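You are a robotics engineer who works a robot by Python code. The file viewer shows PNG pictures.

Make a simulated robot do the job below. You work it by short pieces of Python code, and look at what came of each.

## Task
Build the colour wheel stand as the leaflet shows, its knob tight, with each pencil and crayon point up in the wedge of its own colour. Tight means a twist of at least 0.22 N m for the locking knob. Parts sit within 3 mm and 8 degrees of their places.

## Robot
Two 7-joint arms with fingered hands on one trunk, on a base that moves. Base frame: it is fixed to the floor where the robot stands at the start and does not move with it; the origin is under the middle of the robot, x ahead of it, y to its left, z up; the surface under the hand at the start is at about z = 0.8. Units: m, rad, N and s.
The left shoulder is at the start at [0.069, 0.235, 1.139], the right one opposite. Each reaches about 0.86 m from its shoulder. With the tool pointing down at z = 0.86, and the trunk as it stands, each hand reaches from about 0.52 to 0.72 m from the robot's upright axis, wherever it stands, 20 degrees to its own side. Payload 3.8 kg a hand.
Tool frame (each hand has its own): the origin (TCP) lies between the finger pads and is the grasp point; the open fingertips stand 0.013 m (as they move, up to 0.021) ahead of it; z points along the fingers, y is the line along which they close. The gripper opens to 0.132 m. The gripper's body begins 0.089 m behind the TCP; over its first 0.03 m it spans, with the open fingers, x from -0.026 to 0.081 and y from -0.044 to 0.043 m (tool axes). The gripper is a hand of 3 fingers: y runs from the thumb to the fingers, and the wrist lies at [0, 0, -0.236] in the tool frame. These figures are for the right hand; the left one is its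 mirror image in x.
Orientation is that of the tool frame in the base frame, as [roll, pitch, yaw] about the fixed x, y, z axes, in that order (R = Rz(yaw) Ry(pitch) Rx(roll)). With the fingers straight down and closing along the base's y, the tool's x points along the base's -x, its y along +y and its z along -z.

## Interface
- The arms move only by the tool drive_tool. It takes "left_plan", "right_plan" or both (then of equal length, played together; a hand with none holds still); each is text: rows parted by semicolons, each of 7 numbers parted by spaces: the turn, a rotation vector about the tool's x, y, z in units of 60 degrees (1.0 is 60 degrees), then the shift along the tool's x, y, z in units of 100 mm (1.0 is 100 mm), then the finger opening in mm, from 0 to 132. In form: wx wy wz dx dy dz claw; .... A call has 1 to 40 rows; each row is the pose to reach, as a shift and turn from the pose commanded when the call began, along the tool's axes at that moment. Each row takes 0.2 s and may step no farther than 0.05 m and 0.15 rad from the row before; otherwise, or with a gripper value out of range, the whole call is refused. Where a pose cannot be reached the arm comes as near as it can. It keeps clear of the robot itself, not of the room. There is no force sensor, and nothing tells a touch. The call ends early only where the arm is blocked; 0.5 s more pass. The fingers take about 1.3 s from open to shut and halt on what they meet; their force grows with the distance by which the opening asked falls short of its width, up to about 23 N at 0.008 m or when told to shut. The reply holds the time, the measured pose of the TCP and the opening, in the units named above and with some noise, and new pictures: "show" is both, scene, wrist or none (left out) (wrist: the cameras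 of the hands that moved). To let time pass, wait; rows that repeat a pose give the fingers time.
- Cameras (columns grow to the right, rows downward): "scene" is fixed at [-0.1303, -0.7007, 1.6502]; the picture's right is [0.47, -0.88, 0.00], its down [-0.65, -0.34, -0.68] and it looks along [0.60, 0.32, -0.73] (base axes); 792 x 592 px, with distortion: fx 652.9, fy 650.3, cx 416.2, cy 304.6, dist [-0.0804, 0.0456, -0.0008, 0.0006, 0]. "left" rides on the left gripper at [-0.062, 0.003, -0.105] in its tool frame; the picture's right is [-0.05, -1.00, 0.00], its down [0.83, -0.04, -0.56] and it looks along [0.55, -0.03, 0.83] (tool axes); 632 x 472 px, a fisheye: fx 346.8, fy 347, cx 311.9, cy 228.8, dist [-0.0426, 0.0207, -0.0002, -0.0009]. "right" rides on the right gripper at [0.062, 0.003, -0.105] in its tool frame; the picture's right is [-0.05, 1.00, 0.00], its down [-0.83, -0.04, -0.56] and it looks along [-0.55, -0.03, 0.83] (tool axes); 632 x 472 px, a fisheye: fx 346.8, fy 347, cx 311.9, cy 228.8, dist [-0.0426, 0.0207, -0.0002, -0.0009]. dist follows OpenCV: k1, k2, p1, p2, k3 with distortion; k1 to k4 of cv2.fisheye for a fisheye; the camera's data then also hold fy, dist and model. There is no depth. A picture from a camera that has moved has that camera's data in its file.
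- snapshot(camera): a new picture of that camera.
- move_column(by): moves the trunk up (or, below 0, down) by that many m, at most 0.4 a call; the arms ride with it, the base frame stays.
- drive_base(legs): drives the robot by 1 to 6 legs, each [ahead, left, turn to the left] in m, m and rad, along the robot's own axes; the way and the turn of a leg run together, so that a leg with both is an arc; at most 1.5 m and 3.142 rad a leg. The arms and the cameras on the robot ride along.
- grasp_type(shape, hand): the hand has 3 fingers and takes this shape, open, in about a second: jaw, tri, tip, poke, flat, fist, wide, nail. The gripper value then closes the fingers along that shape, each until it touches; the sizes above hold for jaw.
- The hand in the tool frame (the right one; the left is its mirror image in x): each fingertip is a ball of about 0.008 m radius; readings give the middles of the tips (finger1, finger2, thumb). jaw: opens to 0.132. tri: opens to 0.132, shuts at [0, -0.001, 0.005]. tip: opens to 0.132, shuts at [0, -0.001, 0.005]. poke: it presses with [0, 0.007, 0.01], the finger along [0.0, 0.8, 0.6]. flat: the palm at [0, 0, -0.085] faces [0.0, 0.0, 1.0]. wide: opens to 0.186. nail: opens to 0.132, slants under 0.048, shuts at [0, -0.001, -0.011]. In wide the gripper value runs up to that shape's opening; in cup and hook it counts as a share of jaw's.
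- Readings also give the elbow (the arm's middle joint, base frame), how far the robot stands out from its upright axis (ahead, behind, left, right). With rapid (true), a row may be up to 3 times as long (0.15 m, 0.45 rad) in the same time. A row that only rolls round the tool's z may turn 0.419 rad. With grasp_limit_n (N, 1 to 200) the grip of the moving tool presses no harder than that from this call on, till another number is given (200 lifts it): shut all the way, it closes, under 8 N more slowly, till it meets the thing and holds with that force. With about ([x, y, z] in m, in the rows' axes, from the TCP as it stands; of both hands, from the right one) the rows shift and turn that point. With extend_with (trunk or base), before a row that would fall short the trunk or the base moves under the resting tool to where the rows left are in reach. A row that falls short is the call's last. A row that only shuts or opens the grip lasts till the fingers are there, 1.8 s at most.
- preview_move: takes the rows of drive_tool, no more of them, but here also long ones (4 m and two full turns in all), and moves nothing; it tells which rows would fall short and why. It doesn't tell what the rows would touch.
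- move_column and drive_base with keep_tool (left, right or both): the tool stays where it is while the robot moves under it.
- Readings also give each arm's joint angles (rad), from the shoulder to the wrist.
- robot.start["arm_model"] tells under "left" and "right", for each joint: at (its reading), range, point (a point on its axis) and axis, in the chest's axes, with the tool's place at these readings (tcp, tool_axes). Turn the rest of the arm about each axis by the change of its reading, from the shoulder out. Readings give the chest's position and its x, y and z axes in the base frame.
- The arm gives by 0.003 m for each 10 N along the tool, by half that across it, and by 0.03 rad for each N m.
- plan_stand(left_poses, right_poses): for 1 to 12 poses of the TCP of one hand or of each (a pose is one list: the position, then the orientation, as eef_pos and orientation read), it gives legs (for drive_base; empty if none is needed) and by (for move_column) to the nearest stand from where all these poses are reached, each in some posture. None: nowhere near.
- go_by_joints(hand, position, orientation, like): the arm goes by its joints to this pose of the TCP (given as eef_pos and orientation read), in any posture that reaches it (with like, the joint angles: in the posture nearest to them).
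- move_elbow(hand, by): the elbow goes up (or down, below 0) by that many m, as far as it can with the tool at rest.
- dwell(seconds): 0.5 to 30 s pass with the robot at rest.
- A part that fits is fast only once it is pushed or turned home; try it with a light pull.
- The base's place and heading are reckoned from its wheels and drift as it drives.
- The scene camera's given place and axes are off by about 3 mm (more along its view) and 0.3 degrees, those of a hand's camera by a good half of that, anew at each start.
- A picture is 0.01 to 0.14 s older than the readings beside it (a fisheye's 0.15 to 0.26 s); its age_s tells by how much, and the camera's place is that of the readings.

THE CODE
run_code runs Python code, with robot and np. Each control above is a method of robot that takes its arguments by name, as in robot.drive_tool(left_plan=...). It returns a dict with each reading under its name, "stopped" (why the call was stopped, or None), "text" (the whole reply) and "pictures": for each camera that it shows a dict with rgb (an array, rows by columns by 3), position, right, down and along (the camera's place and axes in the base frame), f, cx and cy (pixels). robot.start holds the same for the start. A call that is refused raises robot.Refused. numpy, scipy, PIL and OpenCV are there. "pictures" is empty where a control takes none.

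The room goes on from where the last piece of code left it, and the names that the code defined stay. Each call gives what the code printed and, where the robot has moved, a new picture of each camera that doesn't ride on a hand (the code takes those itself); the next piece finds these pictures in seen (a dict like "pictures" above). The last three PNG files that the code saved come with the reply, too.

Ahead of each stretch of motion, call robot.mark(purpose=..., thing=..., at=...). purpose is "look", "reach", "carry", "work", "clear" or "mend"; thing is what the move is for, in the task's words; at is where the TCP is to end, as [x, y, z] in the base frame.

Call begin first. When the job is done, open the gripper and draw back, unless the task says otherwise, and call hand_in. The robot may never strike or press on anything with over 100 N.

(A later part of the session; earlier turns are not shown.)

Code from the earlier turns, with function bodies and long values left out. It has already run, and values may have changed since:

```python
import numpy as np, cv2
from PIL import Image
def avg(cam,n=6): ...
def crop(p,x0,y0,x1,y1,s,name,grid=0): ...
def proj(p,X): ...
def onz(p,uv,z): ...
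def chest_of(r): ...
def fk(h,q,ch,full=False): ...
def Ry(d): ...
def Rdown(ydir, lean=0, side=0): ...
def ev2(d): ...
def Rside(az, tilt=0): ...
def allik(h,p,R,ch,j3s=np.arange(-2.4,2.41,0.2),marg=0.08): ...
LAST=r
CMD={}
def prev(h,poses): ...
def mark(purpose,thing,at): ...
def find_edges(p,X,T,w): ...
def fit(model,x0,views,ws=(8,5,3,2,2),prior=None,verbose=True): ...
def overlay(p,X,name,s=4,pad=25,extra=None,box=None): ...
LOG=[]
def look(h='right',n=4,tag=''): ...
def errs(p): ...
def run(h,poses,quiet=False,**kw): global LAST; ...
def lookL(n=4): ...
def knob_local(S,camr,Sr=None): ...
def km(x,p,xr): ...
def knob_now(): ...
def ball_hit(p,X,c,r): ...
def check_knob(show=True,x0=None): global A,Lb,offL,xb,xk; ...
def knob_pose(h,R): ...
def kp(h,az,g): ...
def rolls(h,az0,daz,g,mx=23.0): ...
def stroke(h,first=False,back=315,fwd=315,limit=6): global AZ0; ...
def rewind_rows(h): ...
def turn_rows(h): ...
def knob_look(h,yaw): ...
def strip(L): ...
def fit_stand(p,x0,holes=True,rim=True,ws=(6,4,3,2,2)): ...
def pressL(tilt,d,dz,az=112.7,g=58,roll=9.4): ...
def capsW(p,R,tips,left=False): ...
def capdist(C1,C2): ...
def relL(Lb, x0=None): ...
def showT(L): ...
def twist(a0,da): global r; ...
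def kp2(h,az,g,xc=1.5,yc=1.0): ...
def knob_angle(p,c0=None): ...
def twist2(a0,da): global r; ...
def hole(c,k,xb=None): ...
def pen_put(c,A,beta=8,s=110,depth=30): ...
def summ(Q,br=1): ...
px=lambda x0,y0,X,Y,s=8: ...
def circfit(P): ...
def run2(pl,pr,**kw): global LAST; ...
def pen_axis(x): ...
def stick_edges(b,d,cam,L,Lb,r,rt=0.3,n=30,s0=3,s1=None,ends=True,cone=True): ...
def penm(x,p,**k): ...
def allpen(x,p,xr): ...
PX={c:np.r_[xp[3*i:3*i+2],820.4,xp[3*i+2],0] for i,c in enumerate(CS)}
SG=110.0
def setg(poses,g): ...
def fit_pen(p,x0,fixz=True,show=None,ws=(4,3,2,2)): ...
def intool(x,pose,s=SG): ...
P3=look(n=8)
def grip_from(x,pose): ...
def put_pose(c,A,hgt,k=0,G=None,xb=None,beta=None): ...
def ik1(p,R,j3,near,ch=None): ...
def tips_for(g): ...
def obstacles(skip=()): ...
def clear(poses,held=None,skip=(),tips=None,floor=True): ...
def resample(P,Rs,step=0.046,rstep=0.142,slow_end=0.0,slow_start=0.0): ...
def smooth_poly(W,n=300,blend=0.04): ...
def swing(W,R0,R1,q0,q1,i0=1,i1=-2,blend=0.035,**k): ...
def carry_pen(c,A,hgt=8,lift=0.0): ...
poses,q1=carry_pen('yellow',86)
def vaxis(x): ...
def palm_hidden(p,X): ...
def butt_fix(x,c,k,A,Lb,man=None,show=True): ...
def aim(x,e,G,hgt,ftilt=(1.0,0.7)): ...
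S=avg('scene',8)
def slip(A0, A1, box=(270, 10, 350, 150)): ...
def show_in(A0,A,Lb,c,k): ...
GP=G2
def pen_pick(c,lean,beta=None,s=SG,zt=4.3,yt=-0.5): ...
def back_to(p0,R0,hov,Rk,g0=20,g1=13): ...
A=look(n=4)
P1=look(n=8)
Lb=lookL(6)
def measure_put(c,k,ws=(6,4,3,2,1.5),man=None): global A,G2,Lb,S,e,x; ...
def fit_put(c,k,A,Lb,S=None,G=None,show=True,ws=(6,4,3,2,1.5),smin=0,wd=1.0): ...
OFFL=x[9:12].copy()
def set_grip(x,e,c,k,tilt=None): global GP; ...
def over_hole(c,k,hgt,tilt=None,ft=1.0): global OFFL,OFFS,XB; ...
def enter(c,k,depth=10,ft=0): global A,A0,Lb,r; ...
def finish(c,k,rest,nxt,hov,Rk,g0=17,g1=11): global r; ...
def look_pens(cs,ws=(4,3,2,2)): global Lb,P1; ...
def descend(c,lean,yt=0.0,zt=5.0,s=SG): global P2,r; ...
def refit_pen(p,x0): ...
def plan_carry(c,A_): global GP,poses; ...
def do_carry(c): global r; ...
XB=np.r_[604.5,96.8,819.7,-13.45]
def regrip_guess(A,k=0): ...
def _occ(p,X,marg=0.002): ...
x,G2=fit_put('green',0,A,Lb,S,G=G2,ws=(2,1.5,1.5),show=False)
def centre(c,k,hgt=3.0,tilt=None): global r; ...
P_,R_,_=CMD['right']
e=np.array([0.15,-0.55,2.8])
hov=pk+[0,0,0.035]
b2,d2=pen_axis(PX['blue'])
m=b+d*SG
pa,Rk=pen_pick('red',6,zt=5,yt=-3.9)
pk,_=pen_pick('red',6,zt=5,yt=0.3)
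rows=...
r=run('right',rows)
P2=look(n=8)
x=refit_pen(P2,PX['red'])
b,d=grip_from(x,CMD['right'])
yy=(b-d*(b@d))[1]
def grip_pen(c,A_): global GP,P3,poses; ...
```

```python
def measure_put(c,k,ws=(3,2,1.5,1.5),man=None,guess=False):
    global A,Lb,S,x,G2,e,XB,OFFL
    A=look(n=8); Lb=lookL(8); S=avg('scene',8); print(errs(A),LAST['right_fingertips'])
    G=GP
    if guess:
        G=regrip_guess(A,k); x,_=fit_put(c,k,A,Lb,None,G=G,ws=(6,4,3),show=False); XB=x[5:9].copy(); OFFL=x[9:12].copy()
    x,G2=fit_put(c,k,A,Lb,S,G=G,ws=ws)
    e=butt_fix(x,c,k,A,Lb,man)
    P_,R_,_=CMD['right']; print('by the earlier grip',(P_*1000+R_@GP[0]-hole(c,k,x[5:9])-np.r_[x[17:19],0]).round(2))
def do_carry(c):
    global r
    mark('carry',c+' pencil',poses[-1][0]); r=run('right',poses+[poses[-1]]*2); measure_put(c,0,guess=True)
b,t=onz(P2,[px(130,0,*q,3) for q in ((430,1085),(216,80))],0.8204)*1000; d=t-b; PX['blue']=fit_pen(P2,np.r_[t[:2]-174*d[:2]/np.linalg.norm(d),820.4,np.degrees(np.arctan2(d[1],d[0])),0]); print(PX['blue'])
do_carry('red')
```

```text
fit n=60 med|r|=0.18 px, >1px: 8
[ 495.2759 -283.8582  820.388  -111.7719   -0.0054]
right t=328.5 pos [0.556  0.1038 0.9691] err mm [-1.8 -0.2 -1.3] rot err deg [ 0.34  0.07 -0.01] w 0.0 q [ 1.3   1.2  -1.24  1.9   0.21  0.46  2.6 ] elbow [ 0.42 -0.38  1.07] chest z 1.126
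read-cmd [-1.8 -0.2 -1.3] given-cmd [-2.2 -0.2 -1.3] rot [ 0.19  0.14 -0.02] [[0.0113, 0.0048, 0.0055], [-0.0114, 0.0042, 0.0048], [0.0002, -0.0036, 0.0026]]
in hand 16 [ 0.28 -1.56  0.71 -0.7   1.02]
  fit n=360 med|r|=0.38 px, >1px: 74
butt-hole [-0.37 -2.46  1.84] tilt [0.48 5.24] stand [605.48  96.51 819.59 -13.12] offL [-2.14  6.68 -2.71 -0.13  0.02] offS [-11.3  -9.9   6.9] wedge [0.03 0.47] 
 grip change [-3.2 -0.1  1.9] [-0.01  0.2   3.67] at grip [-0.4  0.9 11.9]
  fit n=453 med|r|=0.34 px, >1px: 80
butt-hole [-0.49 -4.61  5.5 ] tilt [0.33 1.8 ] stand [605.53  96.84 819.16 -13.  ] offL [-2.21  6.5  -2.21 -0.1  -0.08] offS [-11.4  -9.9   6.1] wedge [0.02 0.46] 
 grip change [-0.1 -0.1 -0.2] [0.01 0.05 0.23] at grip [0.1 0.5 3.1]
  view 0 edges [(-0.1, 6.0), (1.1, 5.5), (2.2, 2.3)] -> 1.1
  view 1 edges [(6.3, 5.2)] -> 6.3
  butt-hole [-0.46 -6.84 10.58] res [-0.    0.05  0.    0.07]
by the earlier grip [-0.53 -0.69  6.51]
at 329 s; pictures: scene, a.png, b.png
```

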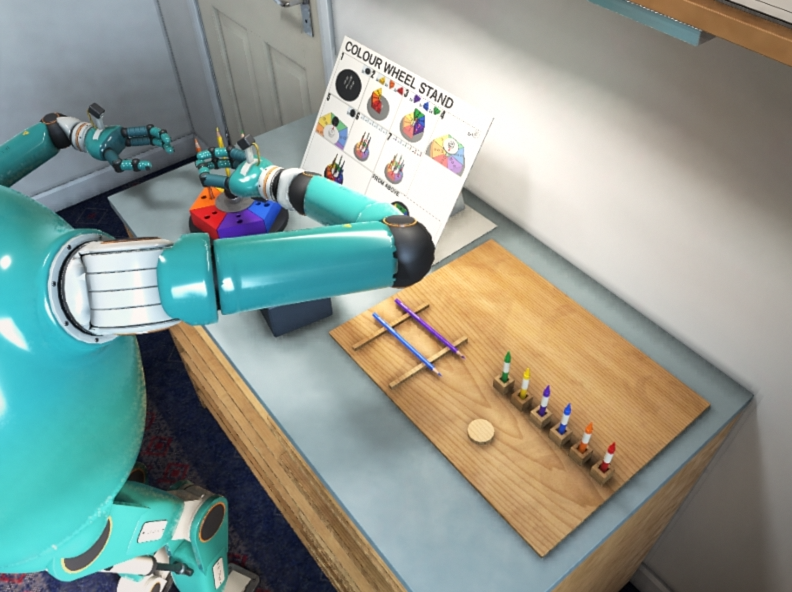

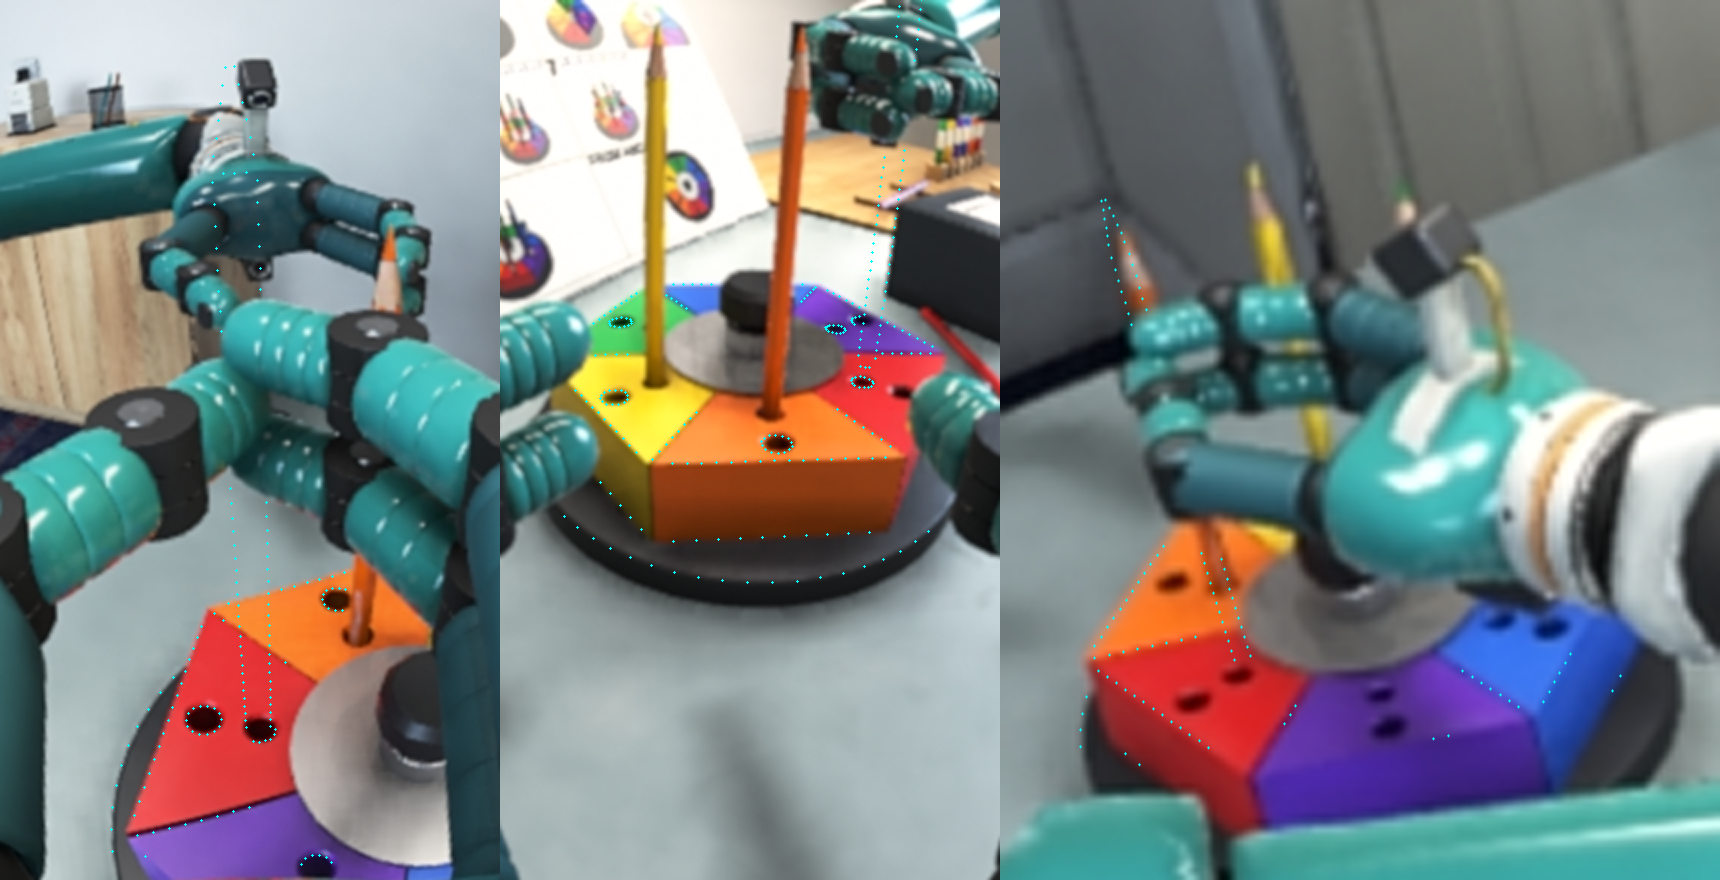

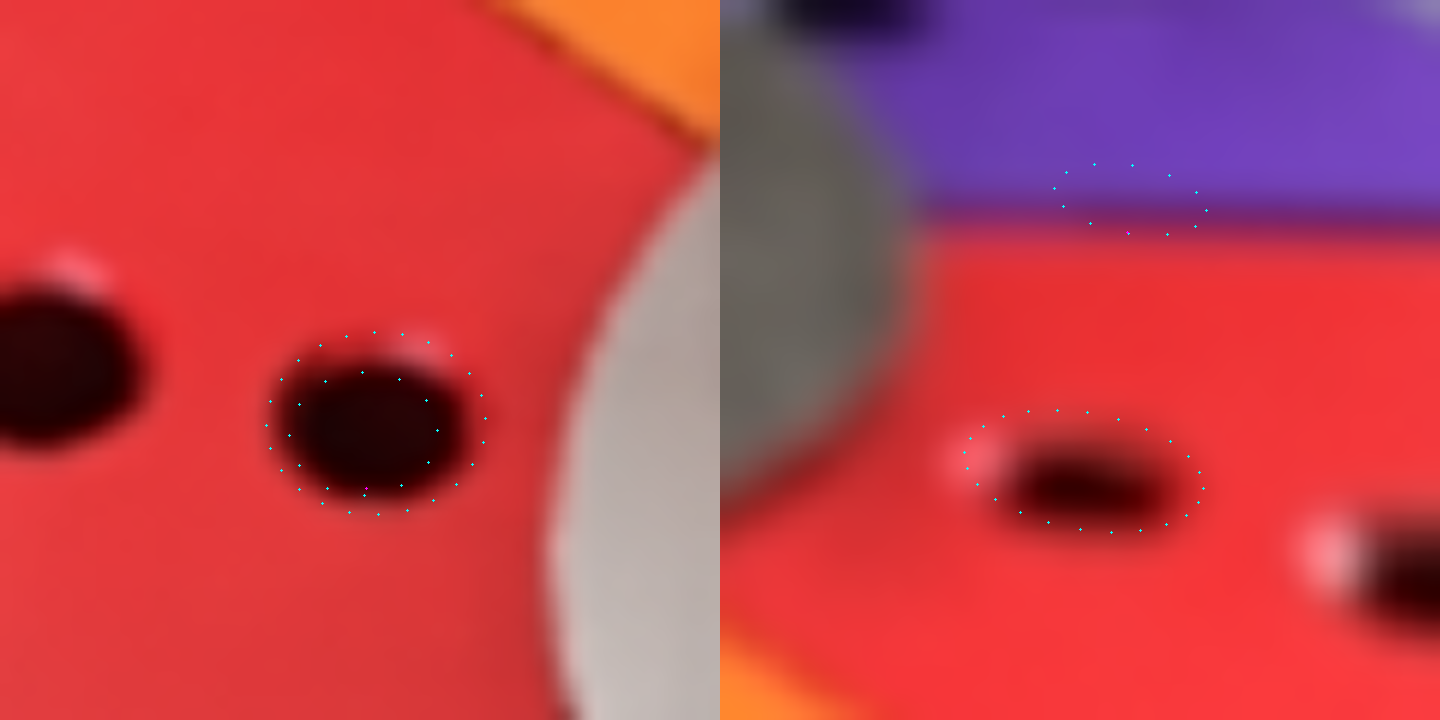

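```python
Image.fromarray(np.hstack([A['rgb'],Lb['rgb']])).resize((1896,708),Image.BICUBIC).save('a.png')
crop(Lb,370,90,560,280,6,'b.png',grid=10); crop(S,150,200,350,380,5,'c.png',grid=20)
```

```text
at 329 s; pictures: a.png, b.png, c.png
```

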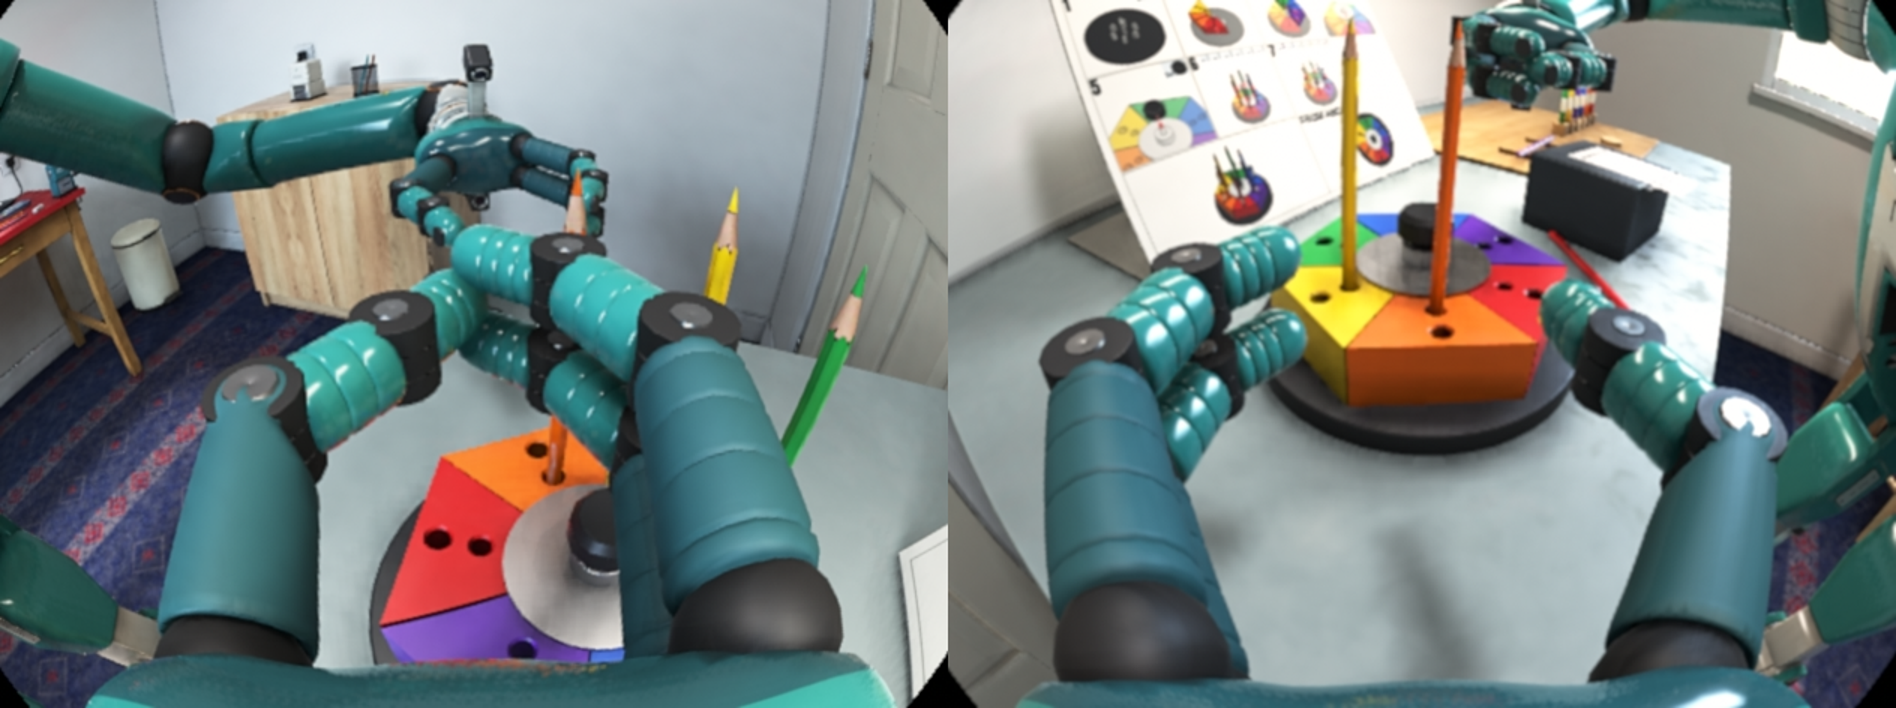

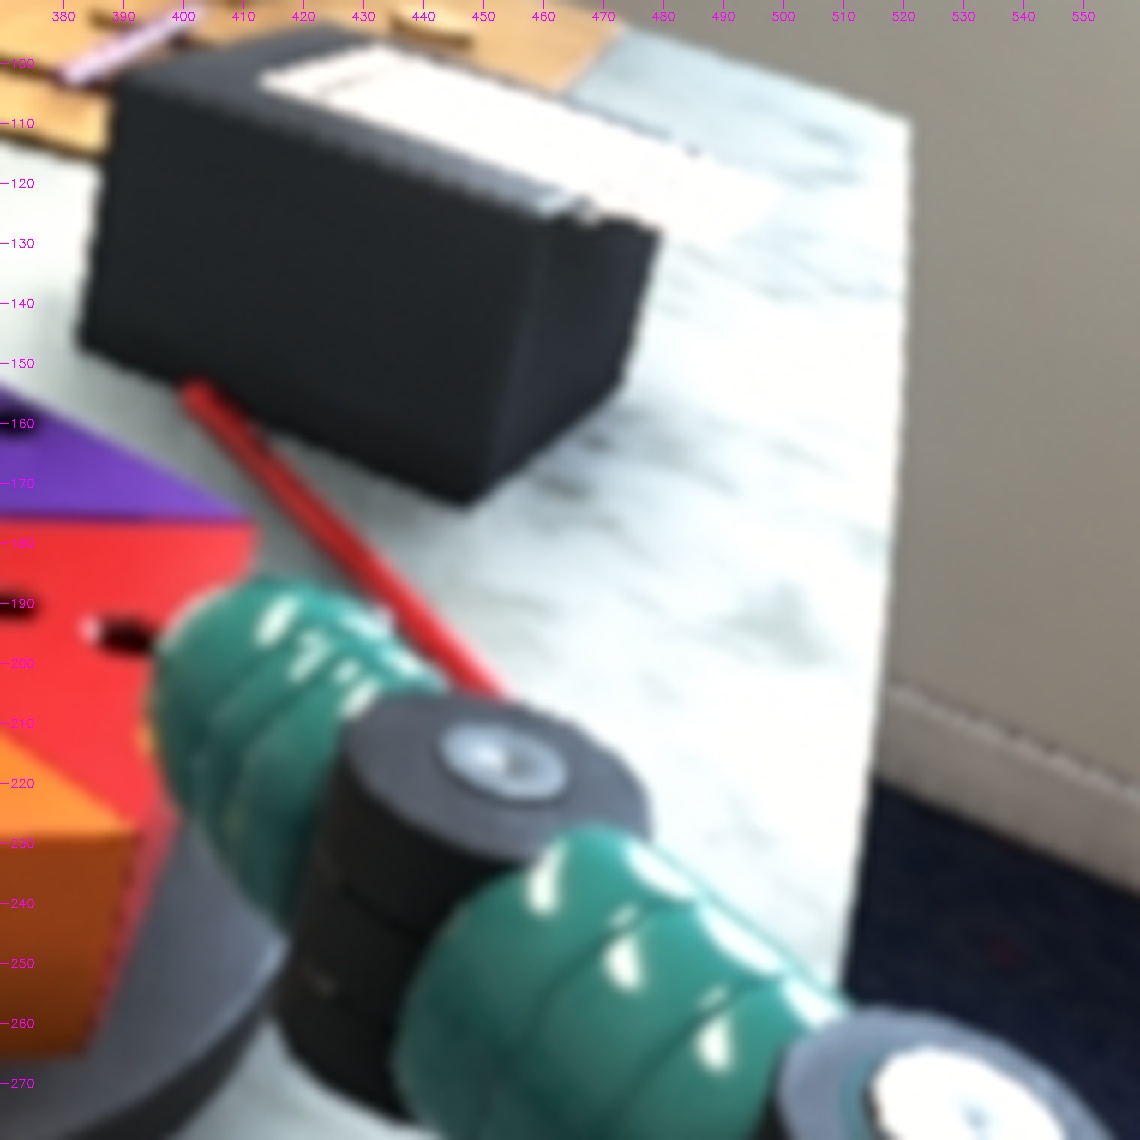

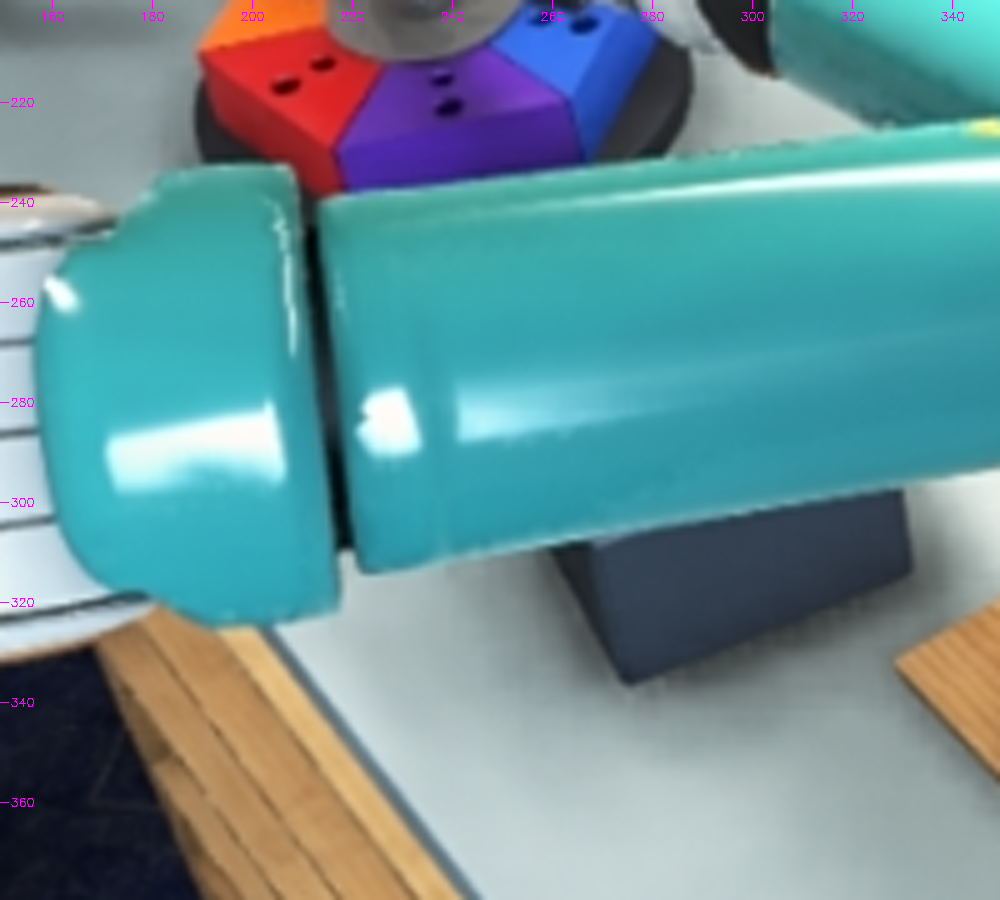

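```python
o=np.array([-2,1,-1.5])/1000
b_,m_=onz(Lb,[px(370,90,*q,6) for q in ((196,395),(492,692))],0.8065+o[2])-o
d=(m_-b_); d/=np.linalg.norm(d); print('butt',b_,'az',np.degrees(np.arctan2(d[1],d[0])),'tip',b_+d*0.175,'grip',b_+d*0.11)
PX['red']=np.r_[b_*1000,np.degrees(np.arctan2(d[1],d[0])),0]
# length of the standing pencils from the left camera
for c,uv in (('yellow',(268.5,11.5)),('orange',(341,13))):
    H=(hole(c,0,x[5:9])+x[9:12])/1000; zs=np.arange(0.98,1.0,0.0002); i=np.argmin([abs(proj(Lb,np.r_[H[:2],z])[1]-uv[1]) for z in zs]); print(c,'L',(zs[i]-H[2])*1000+36.3)
crop(Lb,250,0,360,60,12,'a.png',grid=5)
# the hand pictures taken just after each closing
cand=[(i,p) for i,p in enumerate(LOG) if p['tool'][0][1]<-0.3 and p['tool'][0][2]<0.88 and p['tips'][0][1]<0.011 and i>len(LOG)-40]
print([(i,p['tool'][0].round(4),p['tips']) for i,p in cand])
Image.fromarray(np.hstack([cv2.resize(p['rgb'][0:380,270:360],None,fx=3,fy=3,interpolation=2) for i,p in cand])).save('b.png')
for i,p in cand:
    P_,R_=p['tool']; best=None
    for da in (-3,-1.5,0,1.5):
        az=np.degrees(np.arctan2(R_[1,0],R_[0,0]))+da; m=P_*1000+R_@[0,0,5]; z0=m[2]
        xi=fit(lambda x,p,xr:penm(x,p),np.r_[m[:2]-110*ev2(az),z0,az,0],[p],ws=(5,3,2,2),prior=lambda x:np.r_[(x[2]-z0)*0.01,x[4]*10],verbose=False)
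        X,T=penm(xi,p); ed,n,ok=find_edges(p,X,T,2); sc=(abs(((proj(p,X)-ed)*n).sum(1))[ok]<0.6).sum()
        if best is None or sc>best[0]: best=(sc,xi)
    print(i,best[0],round(best[1][2],1),intool(best[1],p['tool']))
```

```text
butt [ 0.5126 -0.0857  0.8065] az 113.92748405939132 tip [0.4417 0.0742 0.8065] grip [0.468  0.0148 0.8065]
yellow L 172.45324114576533
orange L 173.45324114576522
[(92, array([ 0.5235, -0.4128,  0.8706]), [[0.0129, 0.0097, 0.0054], [-0.0117, 0.0093, 0.0051], [0.0003, -0.0081, 0.0034]]), (99, array([ 0.4757, -0.3902,  0.8249]), [[0.0125, 0.0087, 0.005], [-0.0121, 0.0098, 0.0043], [-0.0001, -0.0108, 0.0036]]), (105, array([ 0.4028, -0.3606,  0.8254]), [[0.0119, 0.0089, 0.0054], [-0.0113, 0.0092, 0.0048], [-0.0003, -0.0112, 0.0036]]), (111, array([ 0.4269, -0.3716,  0.8253]), [[0.0119, 0.0097, 0.0047], [-0.0119, 0.0102, 0.0045], [-0.0001, -0.0108, 0.0038]])]
92 50 864.5 at x=0: s=112.2 y=1.76 z=6.47  yaw 1.58 pitch 4.77
99 44 808.7 at x=0: s=110.7 y=0.54 z=16.27  yaw -0.82 pitch 5.00
105 53 820.2 at x=0: s=110.5 y=-0.84 z=5.37  yaw 2.54 pitch 2.35
111 56 819.6 at x=0: s=110.8 y=-0.17 z=5.75  yaw 0.42 pitch 2.05
at 329 s; pictures: a.png, b.png
```

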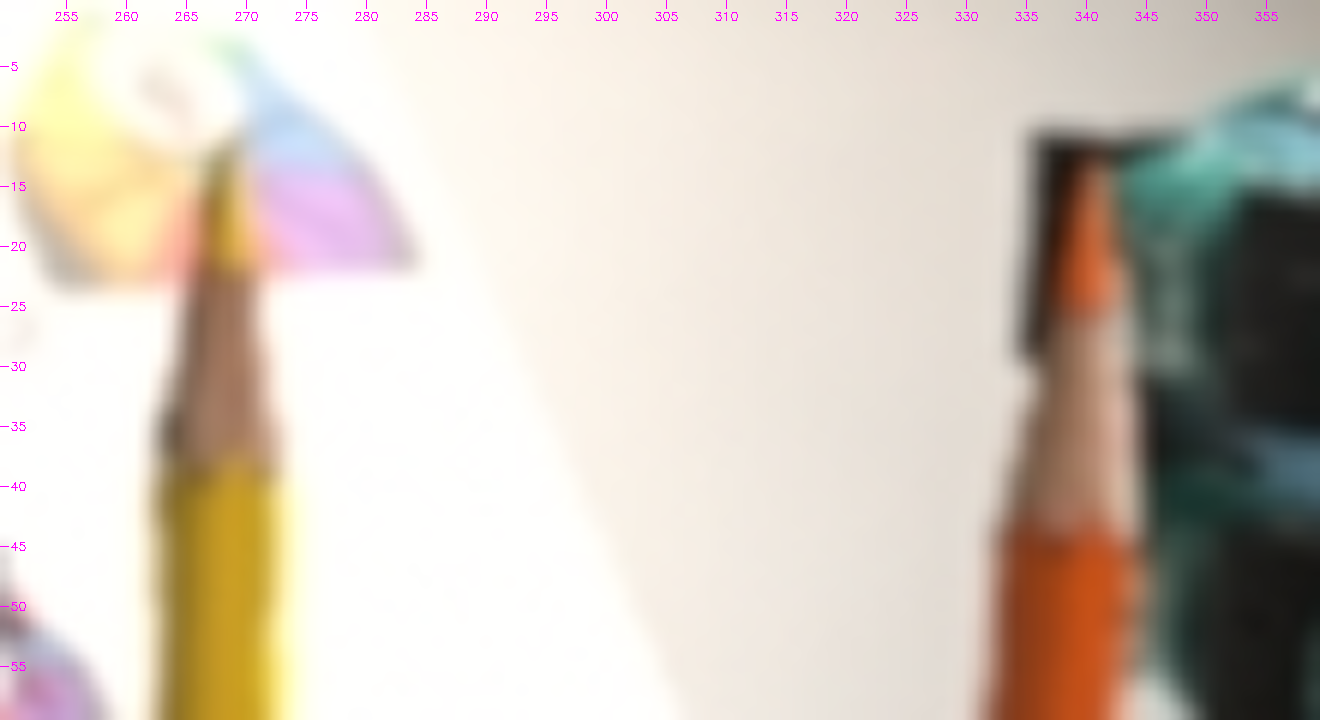

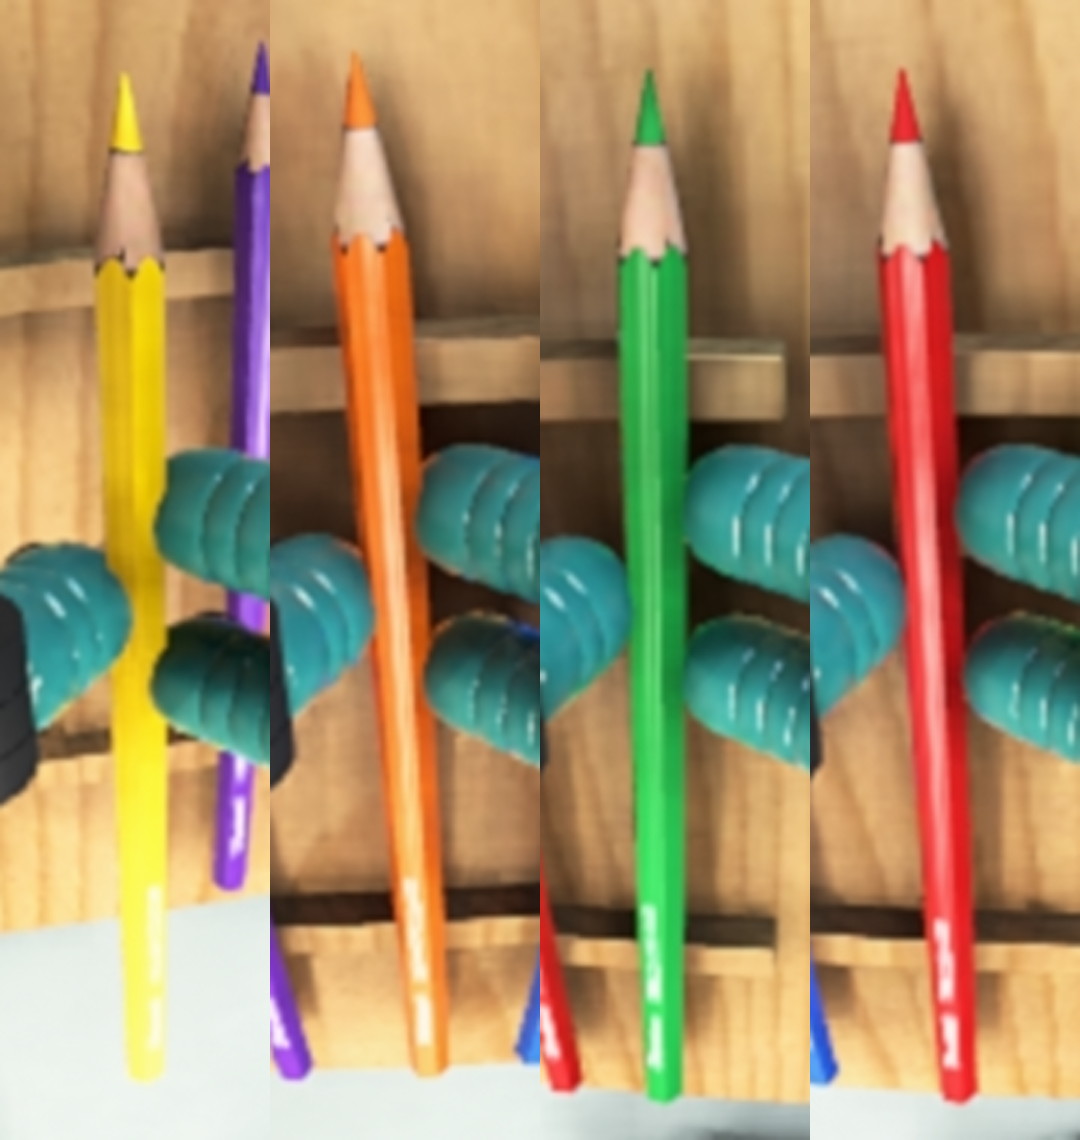

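```python
ch=chest_of(LAST); q0=np.array(LAST['right_joint angles']); p0,R0,_=CMD['right']
Rk=Rdown(24); b,d=pen_axis(PX['red']); hov=np.r_[(b+d*108)[:2]/1000,0.885]
Q=allik('right',hov,Rk,ch,j3s=np.arange(-1.6,-0.5,0.2)); 
for q in Q: print(q.round(2),fk('right',q,ch,True)[2][3].round(2))
pb=p0+[-0.03,-0.055,0.02]
qa=ik1(pb,R0,-1.24,q0); qb=min([q for q in Q if q[5]<0],key=lambda q:abs(q[2]+1.2))
for name,qs in (('direct',q0),('backed',qa)):
    L=[fk('right',qs+(qb-qs)*f,ch)+(10,) for f in np.linspace(0,1,21)]
    print(name,clear(L)); print(np.array([l[0] for l in L[::4]]).round(3))
print(clear([(hov,Rk,132)]),clear([(hov-[0,0,0.07],Rk,20)]))
for A_ in (60,75,85,95):
    R=Rside(A_,0); p=(hole('red',0)+[0,0,118]-R@[0,0,-11])/1000
    print(A_,[ (q[2:].round(2).tolist(),round(fk('right',q,ch,True)[2][3][2],2)) for q in allik('right',p,R,ch,j3s=[-1.3,-1.0,-0.7,-0.4],marg=0.02) if q[5]<0])
```

```text
[ 2.    1.01 -1.6   2.18 -1.49  1.27 -1.85] [ 0.48 -0.27  1.21]
[ 2.    1.01 -1.6   2.18  1.65 -1.27  1.29] [ 0.48 -0.27  1.21]
[ 1.84  1.   -1.4   2.18 -1.55  1.42 -1.84] [ 0.48 -0.28  1.16]
[ 1.84  1.   -1.4   2.18  1.59 -1.42  1.3 ] [ 0.48 -0.28  1.16]
[ 1.67  0.96 -1.2   2.17 -1.61  1.58 -1.84] [ 0.48 -0.29  1.12]
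[ 1.67  0.96 -1.2   2.17  1.53 -1.58  1.3 ] [ 0.48 -0.29  1.12]
[ 1.5   0.88 -1.    2.17 -1.68  1.75 -1.86] [ 0.48 -0.28  1.07]
[ 1.5   0.88 -1.    2.17  1.46 -1.75  1.28] [ 0.48 -0.28  1.07]
direct {'yellow0': (-12, 6, 0), 'orange0': (-5, 4, 6), 'green0': (-7, 7, 4), 'knob': (-10, 13, 3), 'stand': (9, 17, 3)}
[[0.558 0.104 0.969]
 [0.61  0.129 0.971]
 [0.624 0.134 0.945]
 [0.596 0.119 0.907]
 [0.536 0.079 0.88 ]
 [0.469 0.013 0.885]]
backed {'yellow0': (20, 9, 0), 'orange0': (24, 9, 6), 'green0': (8, 8, 1), 'knob': (-1, 12, 3), 'stand': (10, 17, 3)}
[[0.528 0.049 0.99 ]
 [0.588 0.083 0.982]
 [0.609 0.098 0.95 ]
 [0.587 0.094 0.909]
 [0.532 0.067 0.881]
 [0.469 0.013 0.885]]
{'printer': (20, 0, 6), 'stand': (17, 0, 0)} {'printer': (31, 0, 8), 'stand': (18, 0, 2), 'board': (-10, 0, 0)}
60 [([-1.3, 2.26, -0.8, -0.55, -2.74], np.float64(1.05)), ([-0.7, 2.24, 0.02, -0.34, 2.47], np.float64(0.93)), ([-0.4, 2.23, 0.71, -0.5, 1.56], np.float64(0.85))]
75 [([-1.3, 2.1, -1.69, -0.29, -1.79], np.float64(1.07)), ([-1.0, 2.09, -2.07, -0.1, -1.49], np.float64(1.02)), ([-0.7, 2.08, 1.87, -0.16, 0.74], np.float64(0.96)), ([-0.4, 2.07, 1.57, -0.48, 0.89], np.float64(0.88))]
85 [([-1.3, 1.96, -2.53, -0.38, -0.94], np.float64(1.07)), ([-0.7, 1.94, 2.45, -0.4, 0.21], np.float64(0.96)), ([-0.4, 1.93, 1.96, -0.64, 0.56], np.float64(0.9))]
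95 [([-0.7, 1.79, 2.56, -0.66, 0.12], np.float64(0.97)), ([-0.4, 1.78, 2.15, -0.86, 0.4], np.float64(0.91))]
at 329 s; pictures: none, as the robot has not moved
```

```python
p0,R0,_=CMD['right']; q0=np.array(LAST['right_joint angles'])
hov=np.r_[(b+d*108)[:2]/1000,0.895]; pm=hov+[0.005,-0.005,0.04]; Rm=Rdown(140)
qm=ik1(pm,Rm,-1.24,np.array([1.6,1,-1.2,2.1,-1.6,1.5,2.4])); print(qm.round(2))
W=[p0,p0+[-0.012,-0.03,0.012],np.array([0.50,0.015,0.985]),pm]
L=swing(W,R0,Rm,q0,qm,1,3,blend=0.015)
ph1=[(p,R,20) for p,R in L]
v=np.array([.35,.7]+[1]*11+[.7,.35]); f=np.cumsum(v)/v.sum()
ph2=[(pm+(hov-pm)*x,Rdown(140+244*x),20) for x in f]
print(len(ph1),len(ph2),244/v.sum(),clear(ph1),clear(ph2)); ok=prev('right',ph1+ph2)
if ok:
    mark('mend','red pencil',hov)
    try: r=run('right',ph1+ph2+[ph2[-1]])
    except robot.Refused as ex: print('refused',ex)
```

```text
[ 1.84  1.03 -1.24  2.16 -1.45  1.55  2.38]
22 15 18.625954198473284 {} {}
37 rows: every row is in reach
refused row 24 steps farther than a row can; nothing moved
at 329 s; pictures: scene
```

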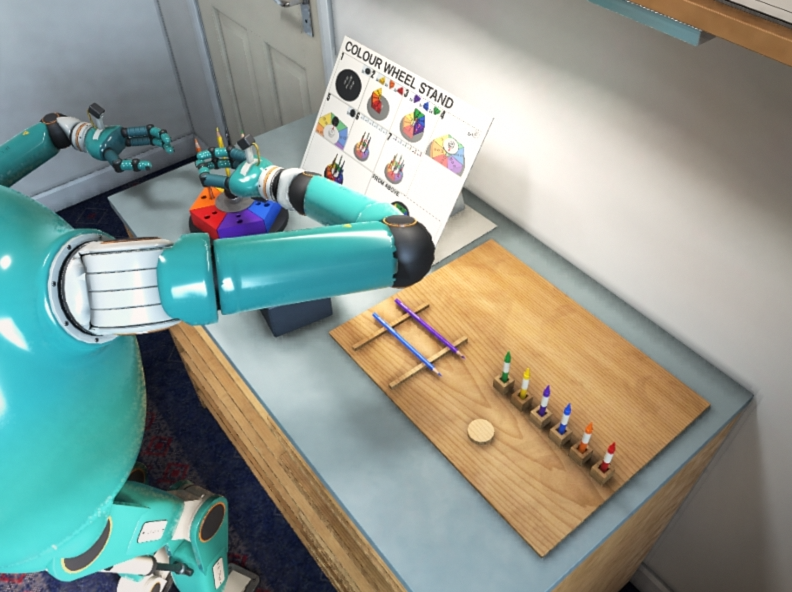

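```python
hov=np.r_[(b+d*108)[:2]/1000,0.90]
W=[p0,p0+[-0.012,-0.03,0.012],np.array([0.495,0.015,0.975]),hov]
ph1=[(p,R,20) for p,R in swing(W,R0,Rm,q0,qm,1,3,blend=0.015)]
v=np.array([.35,.7]+[1]*10+[.7,.35]); f=np.cumsum(v)/v.sum()
ph2=[(hov,Rdown(140+244*x),20) for x in f]
print(len(ph1),len(ph2),clear(ph1),clear(ph2)); ok=prev('right',ph1+ph2)
if ok:
    mark('mend','red pencil',hov)
    r=run('right',ph1+ph2+[ph2[-1]])
    P1=look(n=8); print(errs(P1)); overlay(P1,penm(PX['red'],P1)[0],'a.png',2,box=(0,0,632,472))
```

```text
22 14 {} {}
36 rows: every row is in reach
right t=336.3 pos [0.4704 0.0137 0.8992] err mm [ 1.6  0.7 -0.8] rot err deg [ 0.04 -0.08 -0.04] w 0.0182 q [ 1.85  1.   -1.37  2.17 -1.52  1.45 -1.85] elbow [ 0.48 -0.28  1.17] chest z 1.1255
read-cmd [ 1.6  0.7 -0.8] given-cmd [ 0.2  0.6 -1.1] rot [ 0.11 -0.02 -0.1 ]
at 336 s; pictures: scene, a.png
```

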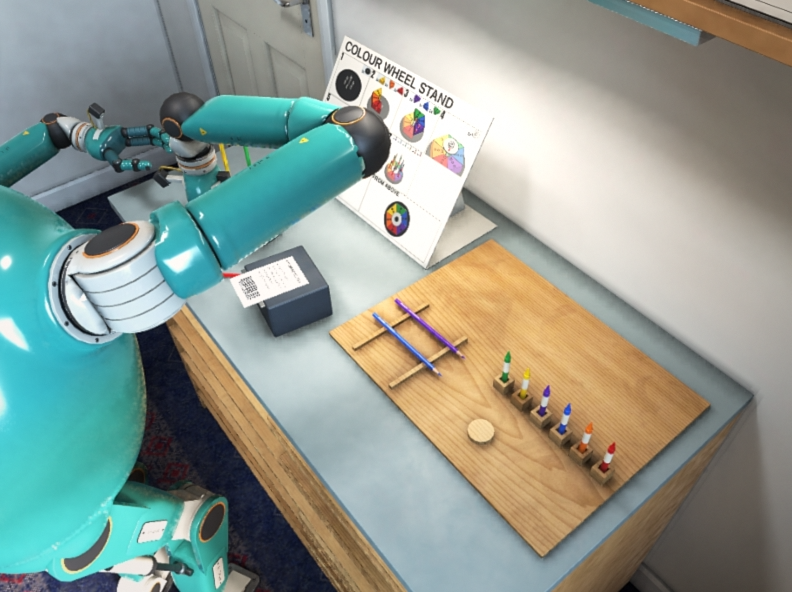

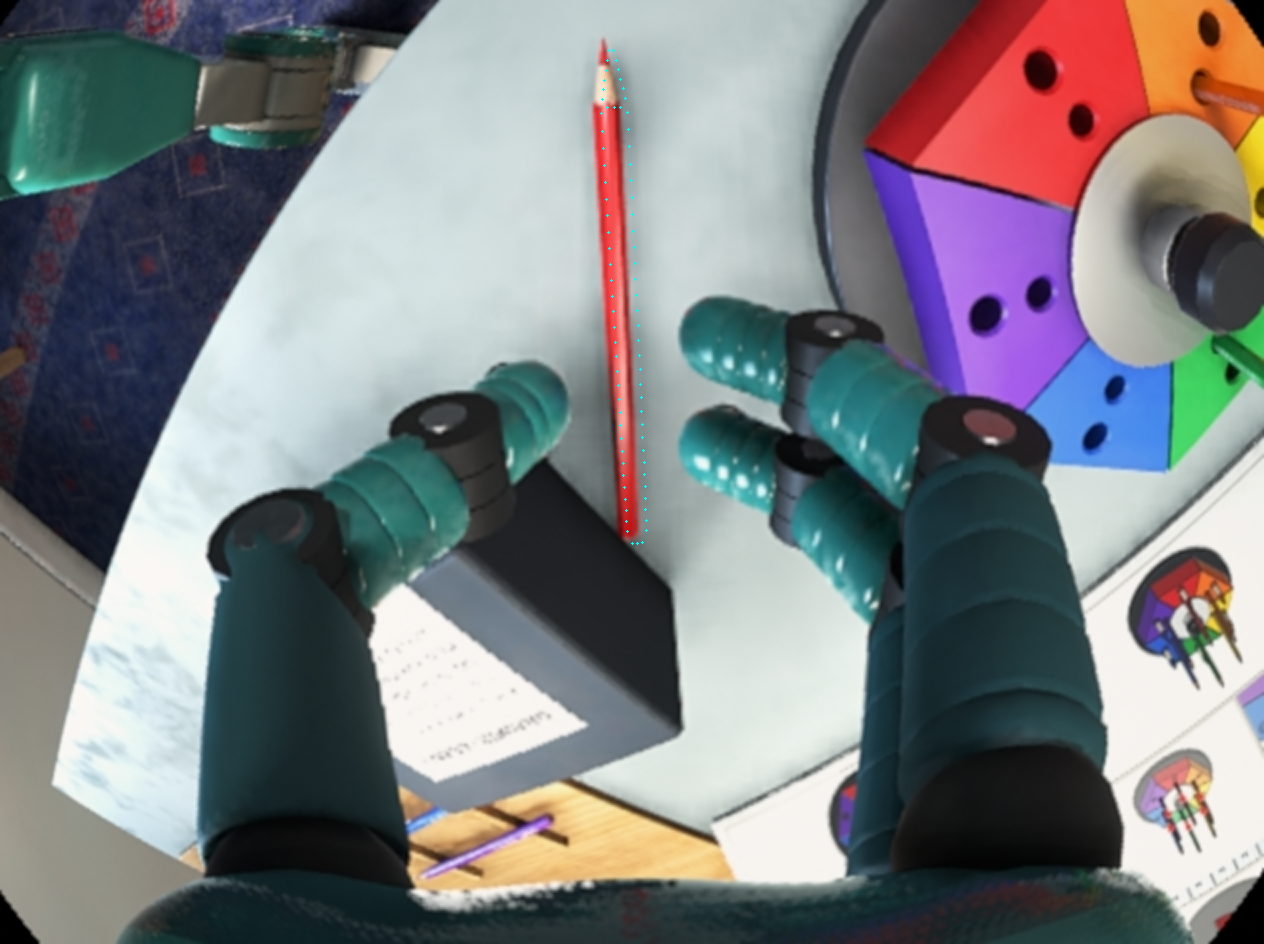

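```python
x0=PX['red']+[-3.5,1,0,0,0]
x=fit(lambda x,p,xr:penm(x,p),x0,[P1],ws=(5,3,2,2),prior=lambda x:np.r_[(x[2]-806.5)*0.01,x[4]*10]); print('free z',x)
x=fit_pen(P1,np.r_[x[:2],806.5,x[3],0]); print('z fixed',x); PX['red']=x
print('stand',fit_stand(P1,[605.5,101,818,-13.3])[0])
mark('mend','red pencil',hov)
r=robot.grasp_type(shape='nail',hand='right'); LAST=r; CMD['right']=CMD['right'][:2]+(132,)
print(r['text'])
Pn=look(n=4); crop(Pn,0,0,632,472,2,'a.png')
```

```text
fit n=78 med|r|=0.35 px, >1px: 17
free z [509.5713 -86.2967 803.7646 113.6399   0.0034]
  fit n=78 med|r|=0.29 px, >1px: 17
z fixed [509.4609 -86.1109 806.4804 113.5975   0.0033]
  fit n=208 med|r|=0.42 px, >1px: 43
stand [601.6905  99.9619 817.4773 -13.3008]
clock: 337.2
left_eef_pos: [0.5825, 0.2621, 0.9242]
left_orientation: [-3.128, 1.525, 1.76]
left_grip_width: 0.0577
left_shape: jaw
left_fingertips: [[-0.0114, 0.0375, 0.0047], [0.0125, 0.0375, 0.0051], [-0.0004, -0.0382, 0.005]]
left_joint angles: [0.806, 0.789, -0.246, 1.391, -0.829, 1.269, -3.002]
left_elbow: [0.2451, 0.5151, 0.9217]
right_eef_pos: [0.4706, 0.0137, 0.8991]
right_orientation: [3.14, 0.0, 1.989]
right_grip_width: 0.1314
right_shape: nail
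right_fingertips: [[0.0123, 0.0718, 0.0062], [-0.0118, 0.0715, 0.006], [0.0004, -0.0714, 0.0047]]
right_joint angles: [1.854, 1.005, -1.37, 2.171, -1.517, 1.447, -1.848]
right_elbow: [0.4824, -0.2815, 1.1693]
trunk travel left (down, up): [-0.424, 0.058]
robot x, y, heading: [0.0757, 0.0534, 0.141]
stands out: [0.596, 0.28, 0.508, 0.455]
chest position: [0.1027, 0.0574, 1.1255]
chest axes: [[0.9285, 0.1309, -0.3475], [-0.1396, 0.9902, 0.0], [0.3441, 0.0485, 0.9377]]
at 337 s; pictures: scene, a.png
```

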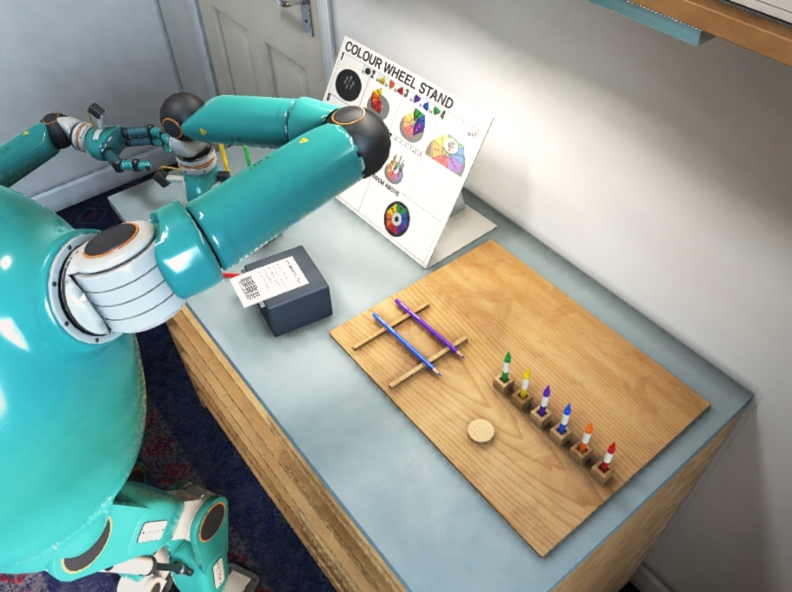

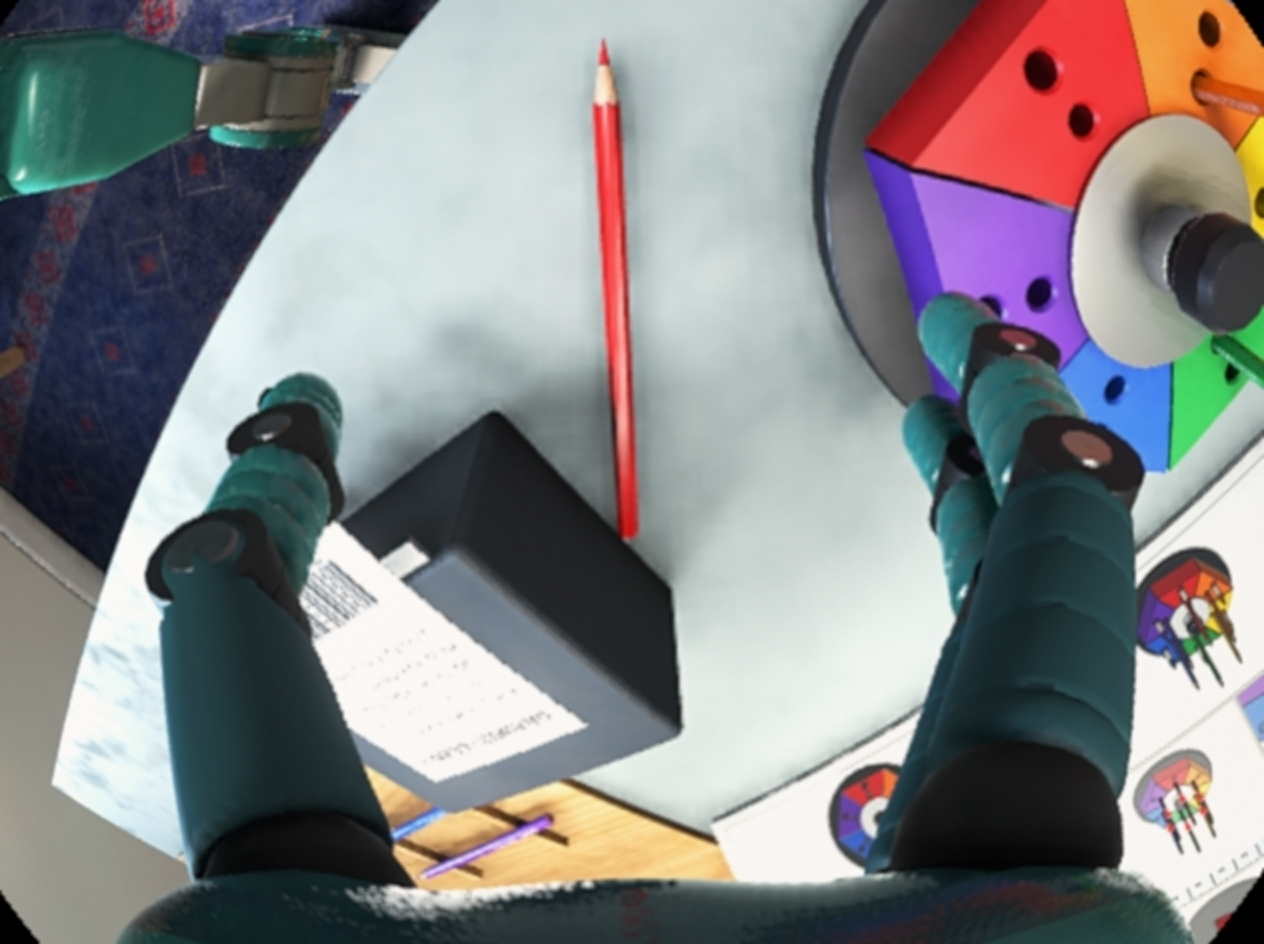

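```python
b,d=pen_axis(PX['red']); Rk=Rdown(PX['red'][3]-90); m=(b+d*108)/1000
p1=np.r_[m[:2],0.828]
mark('mend','red pencil',p1)
P0=CMD['right'][0]; f=np.cumsum([.3,.6,1,1,1,1,1,.6,.3]); f/=f[-1]
r=run('right',[(P0+(p1-P0)*x_,Rk,17) for x_ in f]+[(p1,Rk,17)]*2); print(r['right_fingertips'])
P2=look(n=8); print(errs(P2)); P2['caps']=[(a,b_,r_) for a,b_,r_ in P2['caps']]
x=fit(lambda x,p,xr:penm(x,p),PX['red'],[P2],ws=(5,3,2,2),prior=lambda x:np.r_[(x[2]-806.5)*0.01,x[4]*10]); print('free z',x,intool(x,CMD['right']))
Lb=lookL(6)
Image.fromarray(np.hstack([cv2.resize(P2['rgb'][0:400,160:470],None,fx=3,fy=3,interpolation=2),cv2.resize(Lb['rgb'][80:280,380:520],None,fx=6,fy=6,interpolation=2)])).save('a.png')
```

```text
right t=339.9 pos [0.4674 0.0136 0.8265] err mm [ 1.2  0.7 -1.5] rot err deg [ 0.04 -0.08  0.36] w 0.0175 q [ 1.73  0.94 -1.47  2.15 -1.7   1.36 -1.83] elbow [ 0.48 -0.28  1.13] chest z 1.1267
[[0.0122, 0.0165, -0.0112], [-0.0123, 0.0158, -0.0117], [0.0009, -0.0178, -0.0115]]
read-cmd [ 1.2  0.7 -1.5] given-cmd [ 0.2  0.7 -1.6] rot [-0.04 -0.05  0.23]
  fit n=78 med|r|=0.30 px, >1px: 7
free z [509.2661 -86.5153 805.5115 113.109    0.0103] at x=0: s=108.3 y=0.58 z=22.47  yaw 0.49 pitch 0.01
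at 340 s; pictures: scene, a.png
```

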